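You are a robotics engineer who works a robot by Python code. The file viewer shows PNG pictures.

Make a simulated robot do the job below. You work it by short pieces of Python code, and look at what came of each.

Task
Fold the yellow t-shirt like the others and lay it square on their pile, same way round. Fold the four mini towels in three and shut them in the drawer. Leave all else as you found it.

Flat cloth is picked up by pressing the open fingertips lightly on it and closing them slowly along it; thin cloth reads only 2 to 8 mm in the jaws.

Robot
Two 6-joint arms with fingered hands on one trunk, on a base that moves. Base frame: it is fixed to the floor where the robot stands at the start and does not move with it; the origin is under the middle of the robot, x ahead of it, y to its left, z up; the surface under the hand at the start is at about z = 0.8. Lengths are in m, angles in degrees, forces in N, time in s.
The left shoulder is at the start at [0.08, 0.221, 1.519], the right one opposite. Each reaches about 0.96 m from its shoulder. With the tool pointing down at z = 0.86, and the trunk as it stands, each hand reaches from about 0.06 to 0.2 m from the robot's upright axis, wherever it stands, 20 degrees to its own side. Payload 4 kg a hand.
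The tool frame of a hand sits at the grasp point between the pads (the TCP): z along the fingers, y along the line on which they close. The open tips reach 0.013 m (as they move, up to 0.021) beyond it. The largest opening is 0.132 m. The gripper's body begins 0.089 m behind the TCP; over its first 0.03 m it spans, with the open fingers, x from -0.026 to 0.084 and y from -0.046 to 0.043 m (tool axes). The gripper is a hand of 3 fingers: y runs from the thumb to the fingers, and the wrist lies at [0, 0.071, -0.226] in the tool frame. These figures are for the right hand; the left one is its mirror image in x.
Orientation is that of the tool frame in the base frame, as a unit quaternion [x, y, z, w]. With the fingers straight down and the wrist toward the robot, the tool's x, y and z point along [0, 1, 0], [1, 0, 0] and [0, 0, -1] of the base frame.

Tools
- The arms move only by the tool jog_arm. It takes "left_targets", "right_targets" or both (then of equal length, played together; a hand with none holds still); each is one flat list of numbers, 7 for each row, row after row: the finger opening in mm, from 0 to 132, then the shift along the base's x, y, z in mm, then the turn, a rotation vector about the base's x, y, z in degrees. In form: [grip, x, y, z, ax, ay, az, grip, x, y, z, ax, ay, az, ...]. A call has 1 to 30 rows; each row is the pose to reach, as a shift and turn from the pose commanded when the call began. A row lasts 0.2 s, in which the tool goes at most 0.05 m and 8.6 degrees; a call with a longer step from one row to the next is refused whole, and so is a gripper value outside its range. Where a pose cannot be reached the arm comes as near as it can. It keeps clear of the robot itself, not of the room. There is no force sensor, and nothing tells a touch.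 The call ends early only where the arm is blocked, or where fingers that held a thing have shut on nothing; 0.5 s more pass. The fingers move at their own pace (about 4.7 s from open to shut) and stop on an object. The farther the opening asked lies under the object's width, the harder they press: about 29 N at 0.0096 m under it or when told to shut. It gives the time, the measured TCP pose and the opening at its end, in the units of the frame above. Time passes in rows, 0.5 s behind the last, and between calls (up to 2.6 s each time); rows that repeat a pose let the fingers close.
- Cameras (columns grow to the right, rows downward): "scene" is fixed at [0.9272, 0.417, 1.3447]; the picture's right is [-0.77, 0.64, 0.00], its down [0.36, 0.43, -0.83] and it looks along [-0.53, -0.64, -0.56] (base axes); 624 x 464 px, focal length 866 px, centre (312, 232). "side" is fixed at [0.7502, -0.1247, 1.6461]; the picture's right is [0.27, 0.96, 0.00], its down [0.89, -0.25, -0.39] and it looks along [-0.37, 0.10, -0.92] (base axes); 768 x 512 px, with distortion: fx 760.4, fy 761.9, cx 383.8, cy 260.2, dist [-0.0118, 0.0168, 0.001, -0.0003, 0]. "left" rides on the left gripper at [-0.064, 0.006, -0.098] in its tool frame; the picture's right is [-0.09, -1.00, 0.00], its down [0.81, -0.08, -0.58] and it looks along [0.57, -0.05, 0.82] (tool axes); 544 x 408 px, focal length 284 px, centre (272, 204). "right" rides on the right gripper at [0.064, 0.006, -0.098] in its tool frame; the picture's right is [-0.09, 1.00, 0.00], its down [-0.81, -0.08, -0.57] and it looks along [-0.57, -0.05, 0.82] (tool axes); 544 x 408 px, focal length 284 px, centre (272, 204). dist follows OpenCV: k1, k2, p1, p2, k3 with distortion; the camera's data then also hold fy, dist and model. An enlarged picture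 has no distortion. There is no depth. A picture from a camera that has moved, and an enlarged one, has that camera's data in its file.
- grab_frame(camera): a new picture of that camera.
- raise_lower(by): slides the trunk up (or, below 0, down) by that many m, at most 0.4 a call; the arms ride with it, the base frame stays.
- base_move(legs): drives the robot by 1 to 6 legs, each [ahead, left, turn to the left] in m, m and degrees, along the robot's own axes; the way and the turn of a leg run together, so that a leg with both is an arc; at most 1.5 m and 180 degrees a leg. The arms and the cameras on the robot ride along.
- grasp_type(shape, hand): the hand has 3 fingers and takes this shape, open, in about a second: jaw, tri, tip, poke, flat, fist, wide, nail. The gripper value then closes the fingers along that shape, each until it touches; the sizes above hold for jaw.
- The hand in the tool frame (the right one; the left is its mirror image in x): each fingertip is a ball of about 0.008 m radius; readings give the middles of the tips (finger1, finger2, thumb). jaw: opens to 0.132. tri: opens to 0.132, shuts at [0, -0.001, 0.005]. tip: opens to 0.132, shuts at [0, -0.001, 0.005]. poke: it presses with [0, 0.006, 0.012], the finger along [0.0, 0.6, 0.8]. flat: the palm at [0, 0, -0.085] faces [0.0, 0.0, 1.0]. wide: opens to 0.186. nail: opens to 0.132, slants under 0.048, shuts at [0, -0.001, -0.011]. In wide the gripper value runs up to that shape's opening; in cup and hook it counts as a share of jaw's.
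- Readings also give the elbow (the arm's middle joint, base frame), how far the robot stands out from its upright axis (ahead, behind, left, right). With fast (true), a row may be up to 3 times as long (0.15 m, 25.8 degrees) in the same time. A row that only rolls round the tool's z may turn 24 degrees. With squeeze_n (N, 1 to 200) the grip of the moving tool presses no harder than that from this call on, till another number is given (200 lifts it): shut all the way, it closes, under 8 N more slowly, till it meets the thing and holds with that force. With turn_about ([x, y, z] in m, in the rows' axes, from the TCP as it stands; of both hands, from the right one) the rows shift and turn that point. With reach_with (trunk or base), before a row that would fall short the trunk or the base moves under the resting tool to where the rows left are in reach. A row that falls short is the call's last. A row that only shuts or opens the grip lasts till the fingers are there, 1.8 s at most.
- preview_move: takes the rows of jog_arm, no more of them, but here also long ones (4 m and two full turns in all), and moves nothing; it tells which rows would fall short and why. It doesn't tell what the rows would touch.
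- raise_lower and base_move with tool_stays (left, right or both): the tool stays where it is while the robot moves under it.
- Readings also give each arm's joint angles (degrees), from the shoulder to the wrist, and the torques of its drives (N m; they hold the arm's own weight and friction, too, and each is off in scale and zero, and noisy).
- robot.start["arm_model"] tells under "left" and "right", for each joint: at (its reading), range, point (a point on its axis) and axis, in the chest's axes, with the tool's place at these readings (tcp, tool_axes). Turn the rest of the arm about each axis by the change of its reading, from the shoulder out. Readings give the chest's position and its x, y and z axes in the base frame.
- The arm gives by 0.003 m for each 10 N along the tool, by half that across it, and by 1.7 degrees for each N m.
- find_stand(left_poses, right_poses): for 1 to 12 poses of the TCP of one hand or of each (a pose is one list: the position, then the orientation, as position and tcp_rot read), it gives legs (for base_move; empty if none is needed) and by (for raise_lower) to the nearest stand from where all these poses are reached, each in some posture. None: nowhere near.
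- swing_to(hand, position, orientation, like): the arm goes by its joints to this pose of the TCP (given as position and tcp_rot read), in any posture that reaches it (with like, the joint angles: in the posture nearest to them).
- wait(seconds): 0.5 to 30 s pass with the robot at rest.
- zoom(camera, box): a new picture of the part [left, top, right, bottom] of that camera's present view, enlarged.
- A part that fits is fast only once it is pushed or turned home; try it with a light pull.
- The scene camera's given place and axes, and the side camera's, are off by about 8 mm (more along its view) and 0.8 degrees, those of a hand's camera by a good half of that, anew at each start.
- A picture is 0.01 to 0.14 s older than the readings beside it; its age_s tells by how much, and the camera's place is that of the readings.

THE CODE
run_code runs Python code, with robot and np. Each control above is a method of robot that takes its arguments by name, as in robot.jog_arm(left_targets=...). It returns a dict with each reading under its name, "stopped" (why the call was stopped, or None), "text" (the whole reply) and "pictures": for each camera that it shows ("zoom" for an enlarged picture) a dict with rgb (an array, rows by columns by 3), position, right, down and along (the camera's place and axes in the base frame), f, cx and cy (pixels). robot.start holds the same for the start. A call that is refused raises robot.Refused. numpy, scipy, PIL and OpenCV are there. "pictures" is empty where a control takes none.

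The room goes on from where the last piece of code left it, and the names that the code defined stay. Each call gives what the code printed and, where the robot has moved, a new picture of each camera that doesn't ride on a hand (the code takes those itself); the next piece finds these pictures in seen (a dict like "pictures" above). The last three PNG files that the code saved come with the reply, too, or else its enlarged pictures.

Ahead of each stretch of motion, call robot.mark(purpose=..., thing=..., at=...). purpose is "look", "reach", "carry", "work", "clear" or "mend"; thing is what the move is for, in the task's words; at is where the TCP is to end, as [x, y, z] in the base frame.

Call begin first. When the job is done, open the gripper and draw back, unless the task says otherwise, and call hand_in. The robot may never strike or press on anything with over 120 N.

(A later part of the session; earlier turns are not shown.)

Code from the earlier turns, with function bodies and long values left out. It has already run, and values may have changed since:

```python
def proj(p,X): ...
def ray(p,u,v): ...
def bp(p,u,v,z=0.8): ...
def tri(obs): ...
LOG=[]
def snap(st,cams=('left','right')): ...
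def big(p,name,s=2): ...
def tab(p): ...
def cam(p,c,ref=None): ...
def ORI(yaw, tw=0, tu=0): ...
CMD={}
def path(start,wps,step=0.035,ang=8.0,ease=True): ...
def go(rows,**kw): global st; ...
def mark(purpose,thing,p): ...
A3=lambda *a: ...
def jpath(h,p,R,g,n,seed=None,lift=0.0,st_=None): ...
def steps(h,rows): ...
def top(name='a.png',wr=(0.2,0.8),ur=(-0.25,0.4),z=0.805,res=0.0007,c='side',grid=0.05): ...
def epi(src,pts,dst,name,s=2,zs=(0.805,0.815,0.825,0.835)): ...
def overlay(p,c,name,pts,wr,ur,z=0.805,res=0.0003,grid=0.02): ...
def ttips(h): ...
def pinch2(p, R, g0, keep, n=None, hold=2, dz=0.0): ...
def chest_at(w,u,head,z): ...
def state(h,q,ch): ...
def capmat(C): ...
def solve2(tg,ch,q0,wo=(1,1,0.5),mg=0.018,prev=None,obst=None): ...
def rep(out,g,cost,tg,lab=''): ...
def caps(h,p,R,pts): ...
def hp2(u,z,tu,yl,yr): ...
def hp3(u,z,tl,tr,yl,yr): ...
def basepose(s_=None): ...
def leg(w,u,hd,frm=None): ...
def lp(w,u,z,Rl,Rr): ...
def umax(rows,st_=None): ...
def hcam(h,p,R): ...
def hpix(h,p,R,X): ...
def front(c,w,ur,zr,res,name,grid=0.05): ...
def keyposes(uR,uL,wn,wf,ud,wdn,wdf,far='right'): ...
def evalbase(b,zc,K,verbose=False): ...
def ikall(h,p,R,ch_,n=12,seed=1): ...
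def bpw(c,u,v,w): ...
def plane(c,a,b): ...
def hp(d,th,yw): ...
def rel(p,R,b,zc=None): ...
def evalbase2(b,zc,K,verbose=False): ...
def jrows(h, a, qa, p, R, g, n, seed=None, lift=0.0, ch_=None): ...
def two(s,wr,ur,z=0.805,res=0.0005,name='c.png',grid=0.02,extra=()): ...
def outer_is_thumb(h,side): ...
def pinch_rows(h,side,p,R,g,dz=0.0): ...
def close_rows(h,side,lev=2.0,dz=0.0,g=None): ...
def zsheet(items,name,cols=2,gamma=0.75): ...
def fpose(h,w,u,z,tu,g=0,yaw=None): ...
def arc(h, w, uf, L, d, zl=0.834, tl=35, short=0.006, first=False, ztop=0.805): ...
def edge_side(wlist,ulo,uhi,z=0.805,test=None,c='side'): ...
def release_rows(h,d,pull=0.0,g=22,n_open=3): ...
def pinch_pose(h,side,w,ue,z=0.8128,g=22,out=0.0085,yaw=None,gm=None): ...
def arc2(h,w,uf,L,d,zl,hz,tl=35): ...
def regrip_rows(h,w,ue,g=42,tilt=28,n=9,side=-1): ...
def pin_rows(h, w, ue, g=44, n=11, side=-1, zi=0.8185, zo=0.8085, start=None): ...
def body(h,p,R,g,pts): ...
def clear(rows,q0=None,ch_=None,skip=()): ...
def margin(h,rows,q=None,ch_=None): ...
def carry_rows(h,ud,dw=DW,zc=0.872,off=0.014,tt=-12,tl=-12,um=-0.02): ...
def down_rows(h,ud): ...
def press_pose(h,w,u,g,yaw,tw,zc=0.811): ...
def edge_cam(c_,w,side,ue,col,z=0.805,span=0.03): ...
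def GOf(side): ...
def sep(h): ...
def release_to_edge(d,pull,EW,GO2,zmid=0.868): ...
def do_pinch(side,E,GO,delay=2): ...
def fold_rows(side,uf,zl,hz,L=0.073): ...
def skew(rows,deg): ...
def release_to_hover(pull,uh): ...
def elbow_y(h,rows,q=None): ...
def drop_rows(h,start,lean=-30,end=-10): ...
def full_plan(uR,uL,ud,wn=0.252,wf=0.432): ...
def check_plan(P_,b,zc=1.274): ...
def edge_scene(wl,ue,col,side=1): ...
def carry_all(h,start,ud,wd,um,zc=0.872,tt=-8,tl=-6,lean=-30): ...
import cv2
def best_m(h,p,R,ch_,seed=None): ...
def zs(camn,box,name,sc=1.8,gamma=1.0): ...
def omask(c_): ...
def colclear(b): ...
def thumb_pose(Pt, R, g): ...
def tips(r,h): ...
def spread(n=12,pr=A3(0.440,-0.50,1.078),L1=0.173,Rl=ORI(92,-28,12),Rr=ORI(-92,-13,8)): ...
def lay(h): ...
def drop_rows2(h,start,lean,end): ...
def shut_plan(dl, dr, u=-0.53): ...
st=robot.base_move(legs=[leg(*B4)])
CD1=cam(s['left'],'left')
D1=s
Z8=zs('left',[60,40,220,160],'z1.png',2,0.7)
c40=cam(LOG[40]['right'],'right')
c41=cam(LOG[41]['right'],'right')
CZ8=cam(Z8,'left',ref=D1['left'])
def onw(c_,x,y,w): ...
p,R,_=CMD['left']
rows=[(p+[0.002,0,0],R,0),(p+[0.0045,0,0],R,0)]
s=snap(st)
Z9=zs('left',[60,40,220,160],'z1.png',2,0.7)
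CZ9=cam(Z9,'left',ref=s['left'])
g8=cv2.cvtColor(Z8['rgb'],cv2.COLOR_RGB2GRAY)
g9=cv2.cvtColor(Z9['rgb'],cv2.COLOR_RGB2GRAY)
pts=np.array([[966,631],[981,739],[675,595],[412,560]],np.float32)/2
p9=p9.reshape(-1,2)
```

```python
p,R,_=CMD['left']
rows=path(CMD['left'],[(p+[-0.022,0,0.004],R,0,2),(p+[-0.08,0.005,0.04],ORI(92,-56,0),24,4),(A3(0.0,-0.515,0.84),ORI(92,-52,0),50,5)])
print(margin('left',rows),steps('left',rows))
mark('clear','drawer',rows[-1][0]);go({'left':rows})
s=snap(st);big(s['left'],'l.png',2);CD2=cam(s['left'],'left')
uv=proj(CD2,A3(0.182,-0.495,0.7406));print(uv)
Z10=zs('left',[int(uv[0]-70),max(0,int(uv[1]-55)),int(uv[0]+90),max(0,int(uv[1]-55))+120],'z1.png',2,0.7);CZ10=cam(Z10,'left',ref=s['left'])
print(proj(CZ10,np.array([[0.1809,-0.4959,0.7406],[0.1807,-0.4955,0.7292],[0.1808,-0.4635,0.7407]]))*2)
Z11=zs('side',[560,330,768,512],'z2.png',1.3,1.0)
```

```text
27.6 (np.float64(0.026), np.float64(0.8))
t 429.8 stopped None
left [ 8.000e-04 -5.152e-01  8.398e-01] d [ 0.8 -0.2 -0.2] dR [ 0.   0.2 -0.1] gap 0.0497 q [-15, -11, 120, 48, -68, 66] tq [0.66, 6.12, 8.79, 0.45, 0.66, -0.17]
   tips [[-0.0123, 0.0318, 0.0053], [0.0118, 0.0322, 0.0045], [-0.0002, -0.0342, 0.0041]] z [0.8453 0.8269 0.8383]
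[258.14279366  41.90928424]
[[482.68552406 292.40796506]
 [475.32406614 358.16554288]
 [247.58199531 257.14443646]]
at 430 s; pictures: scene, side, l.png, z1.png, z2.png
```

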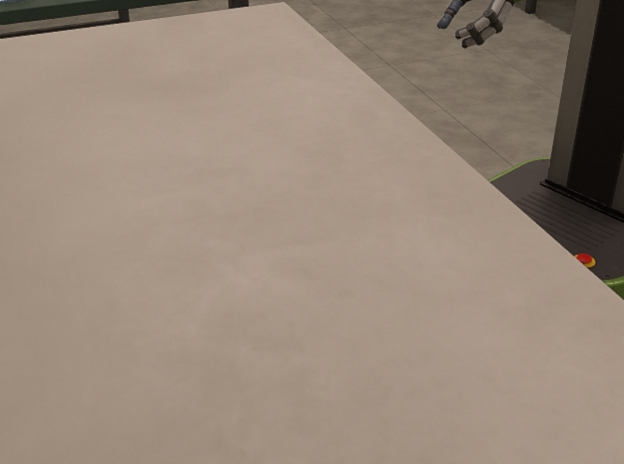

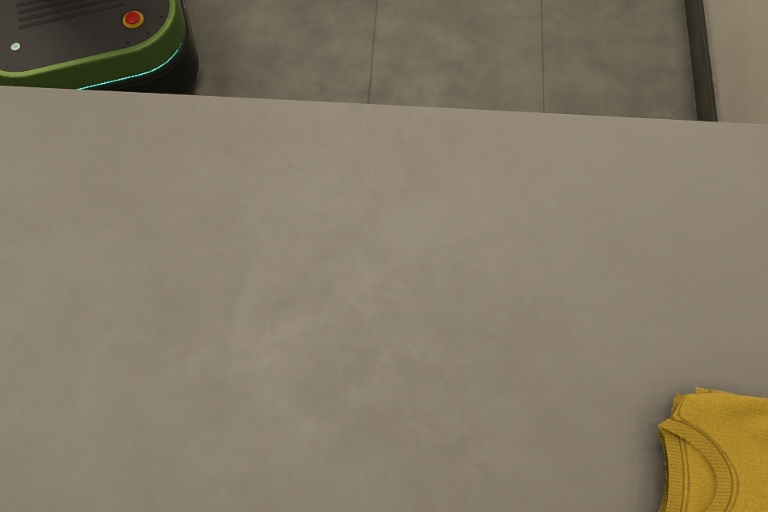

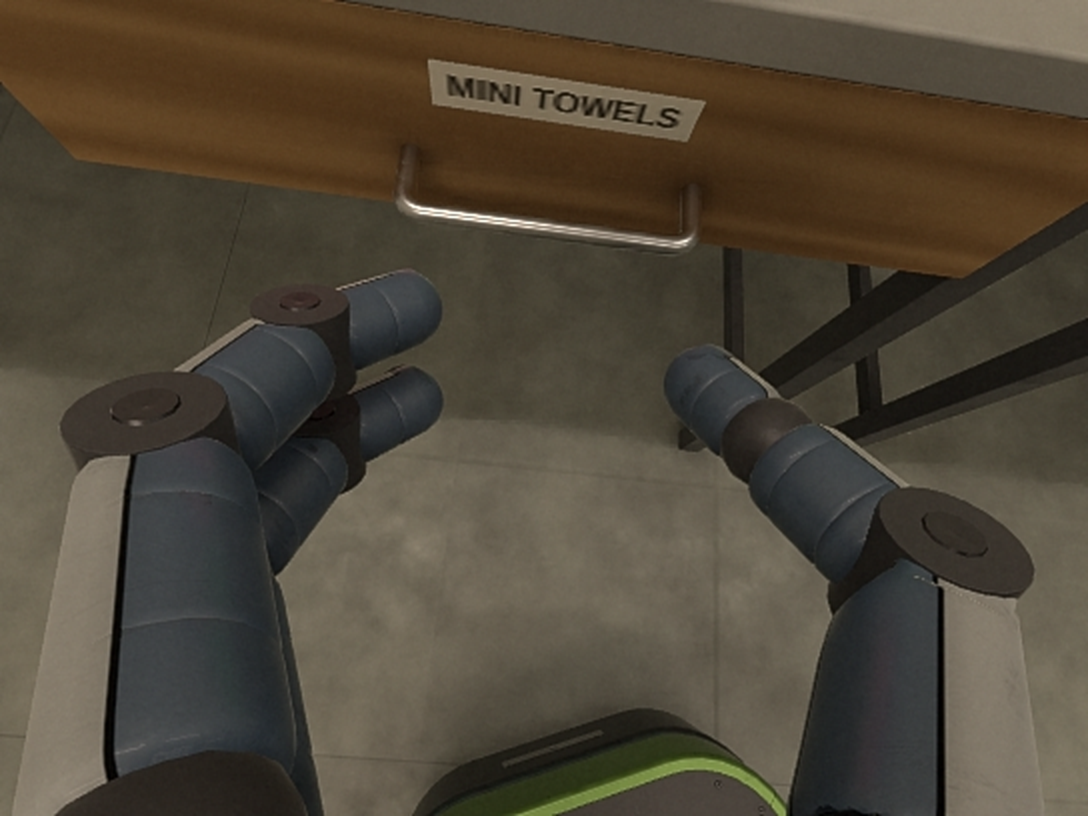

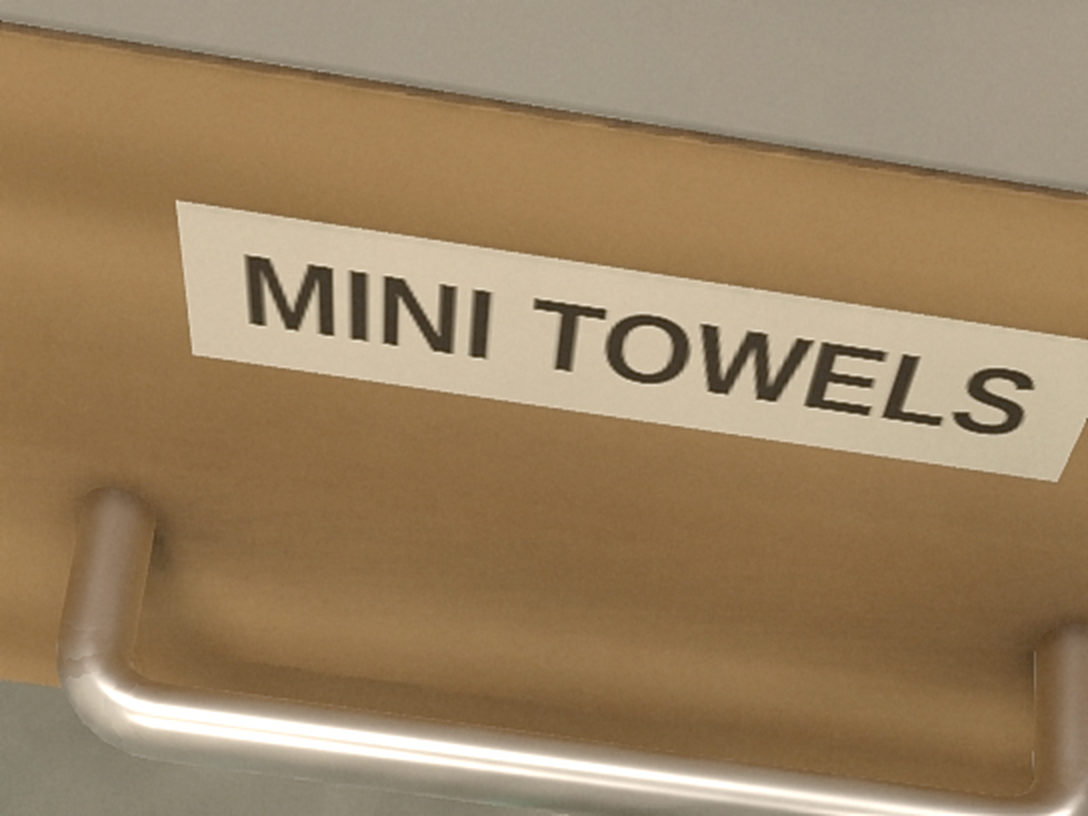

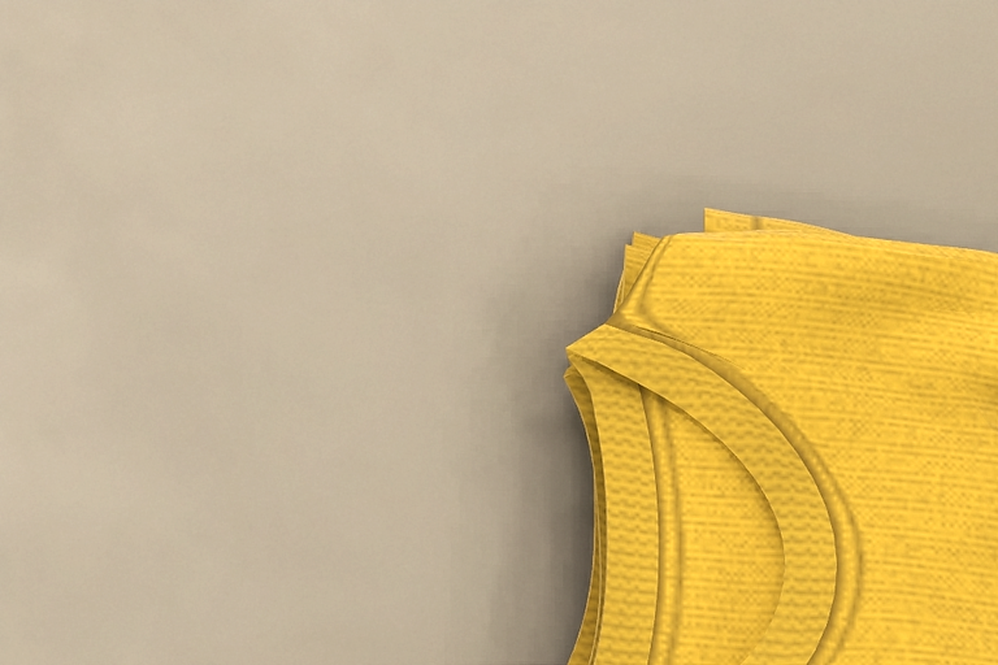

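Request:
hand_in()

```text
Handed in.
```

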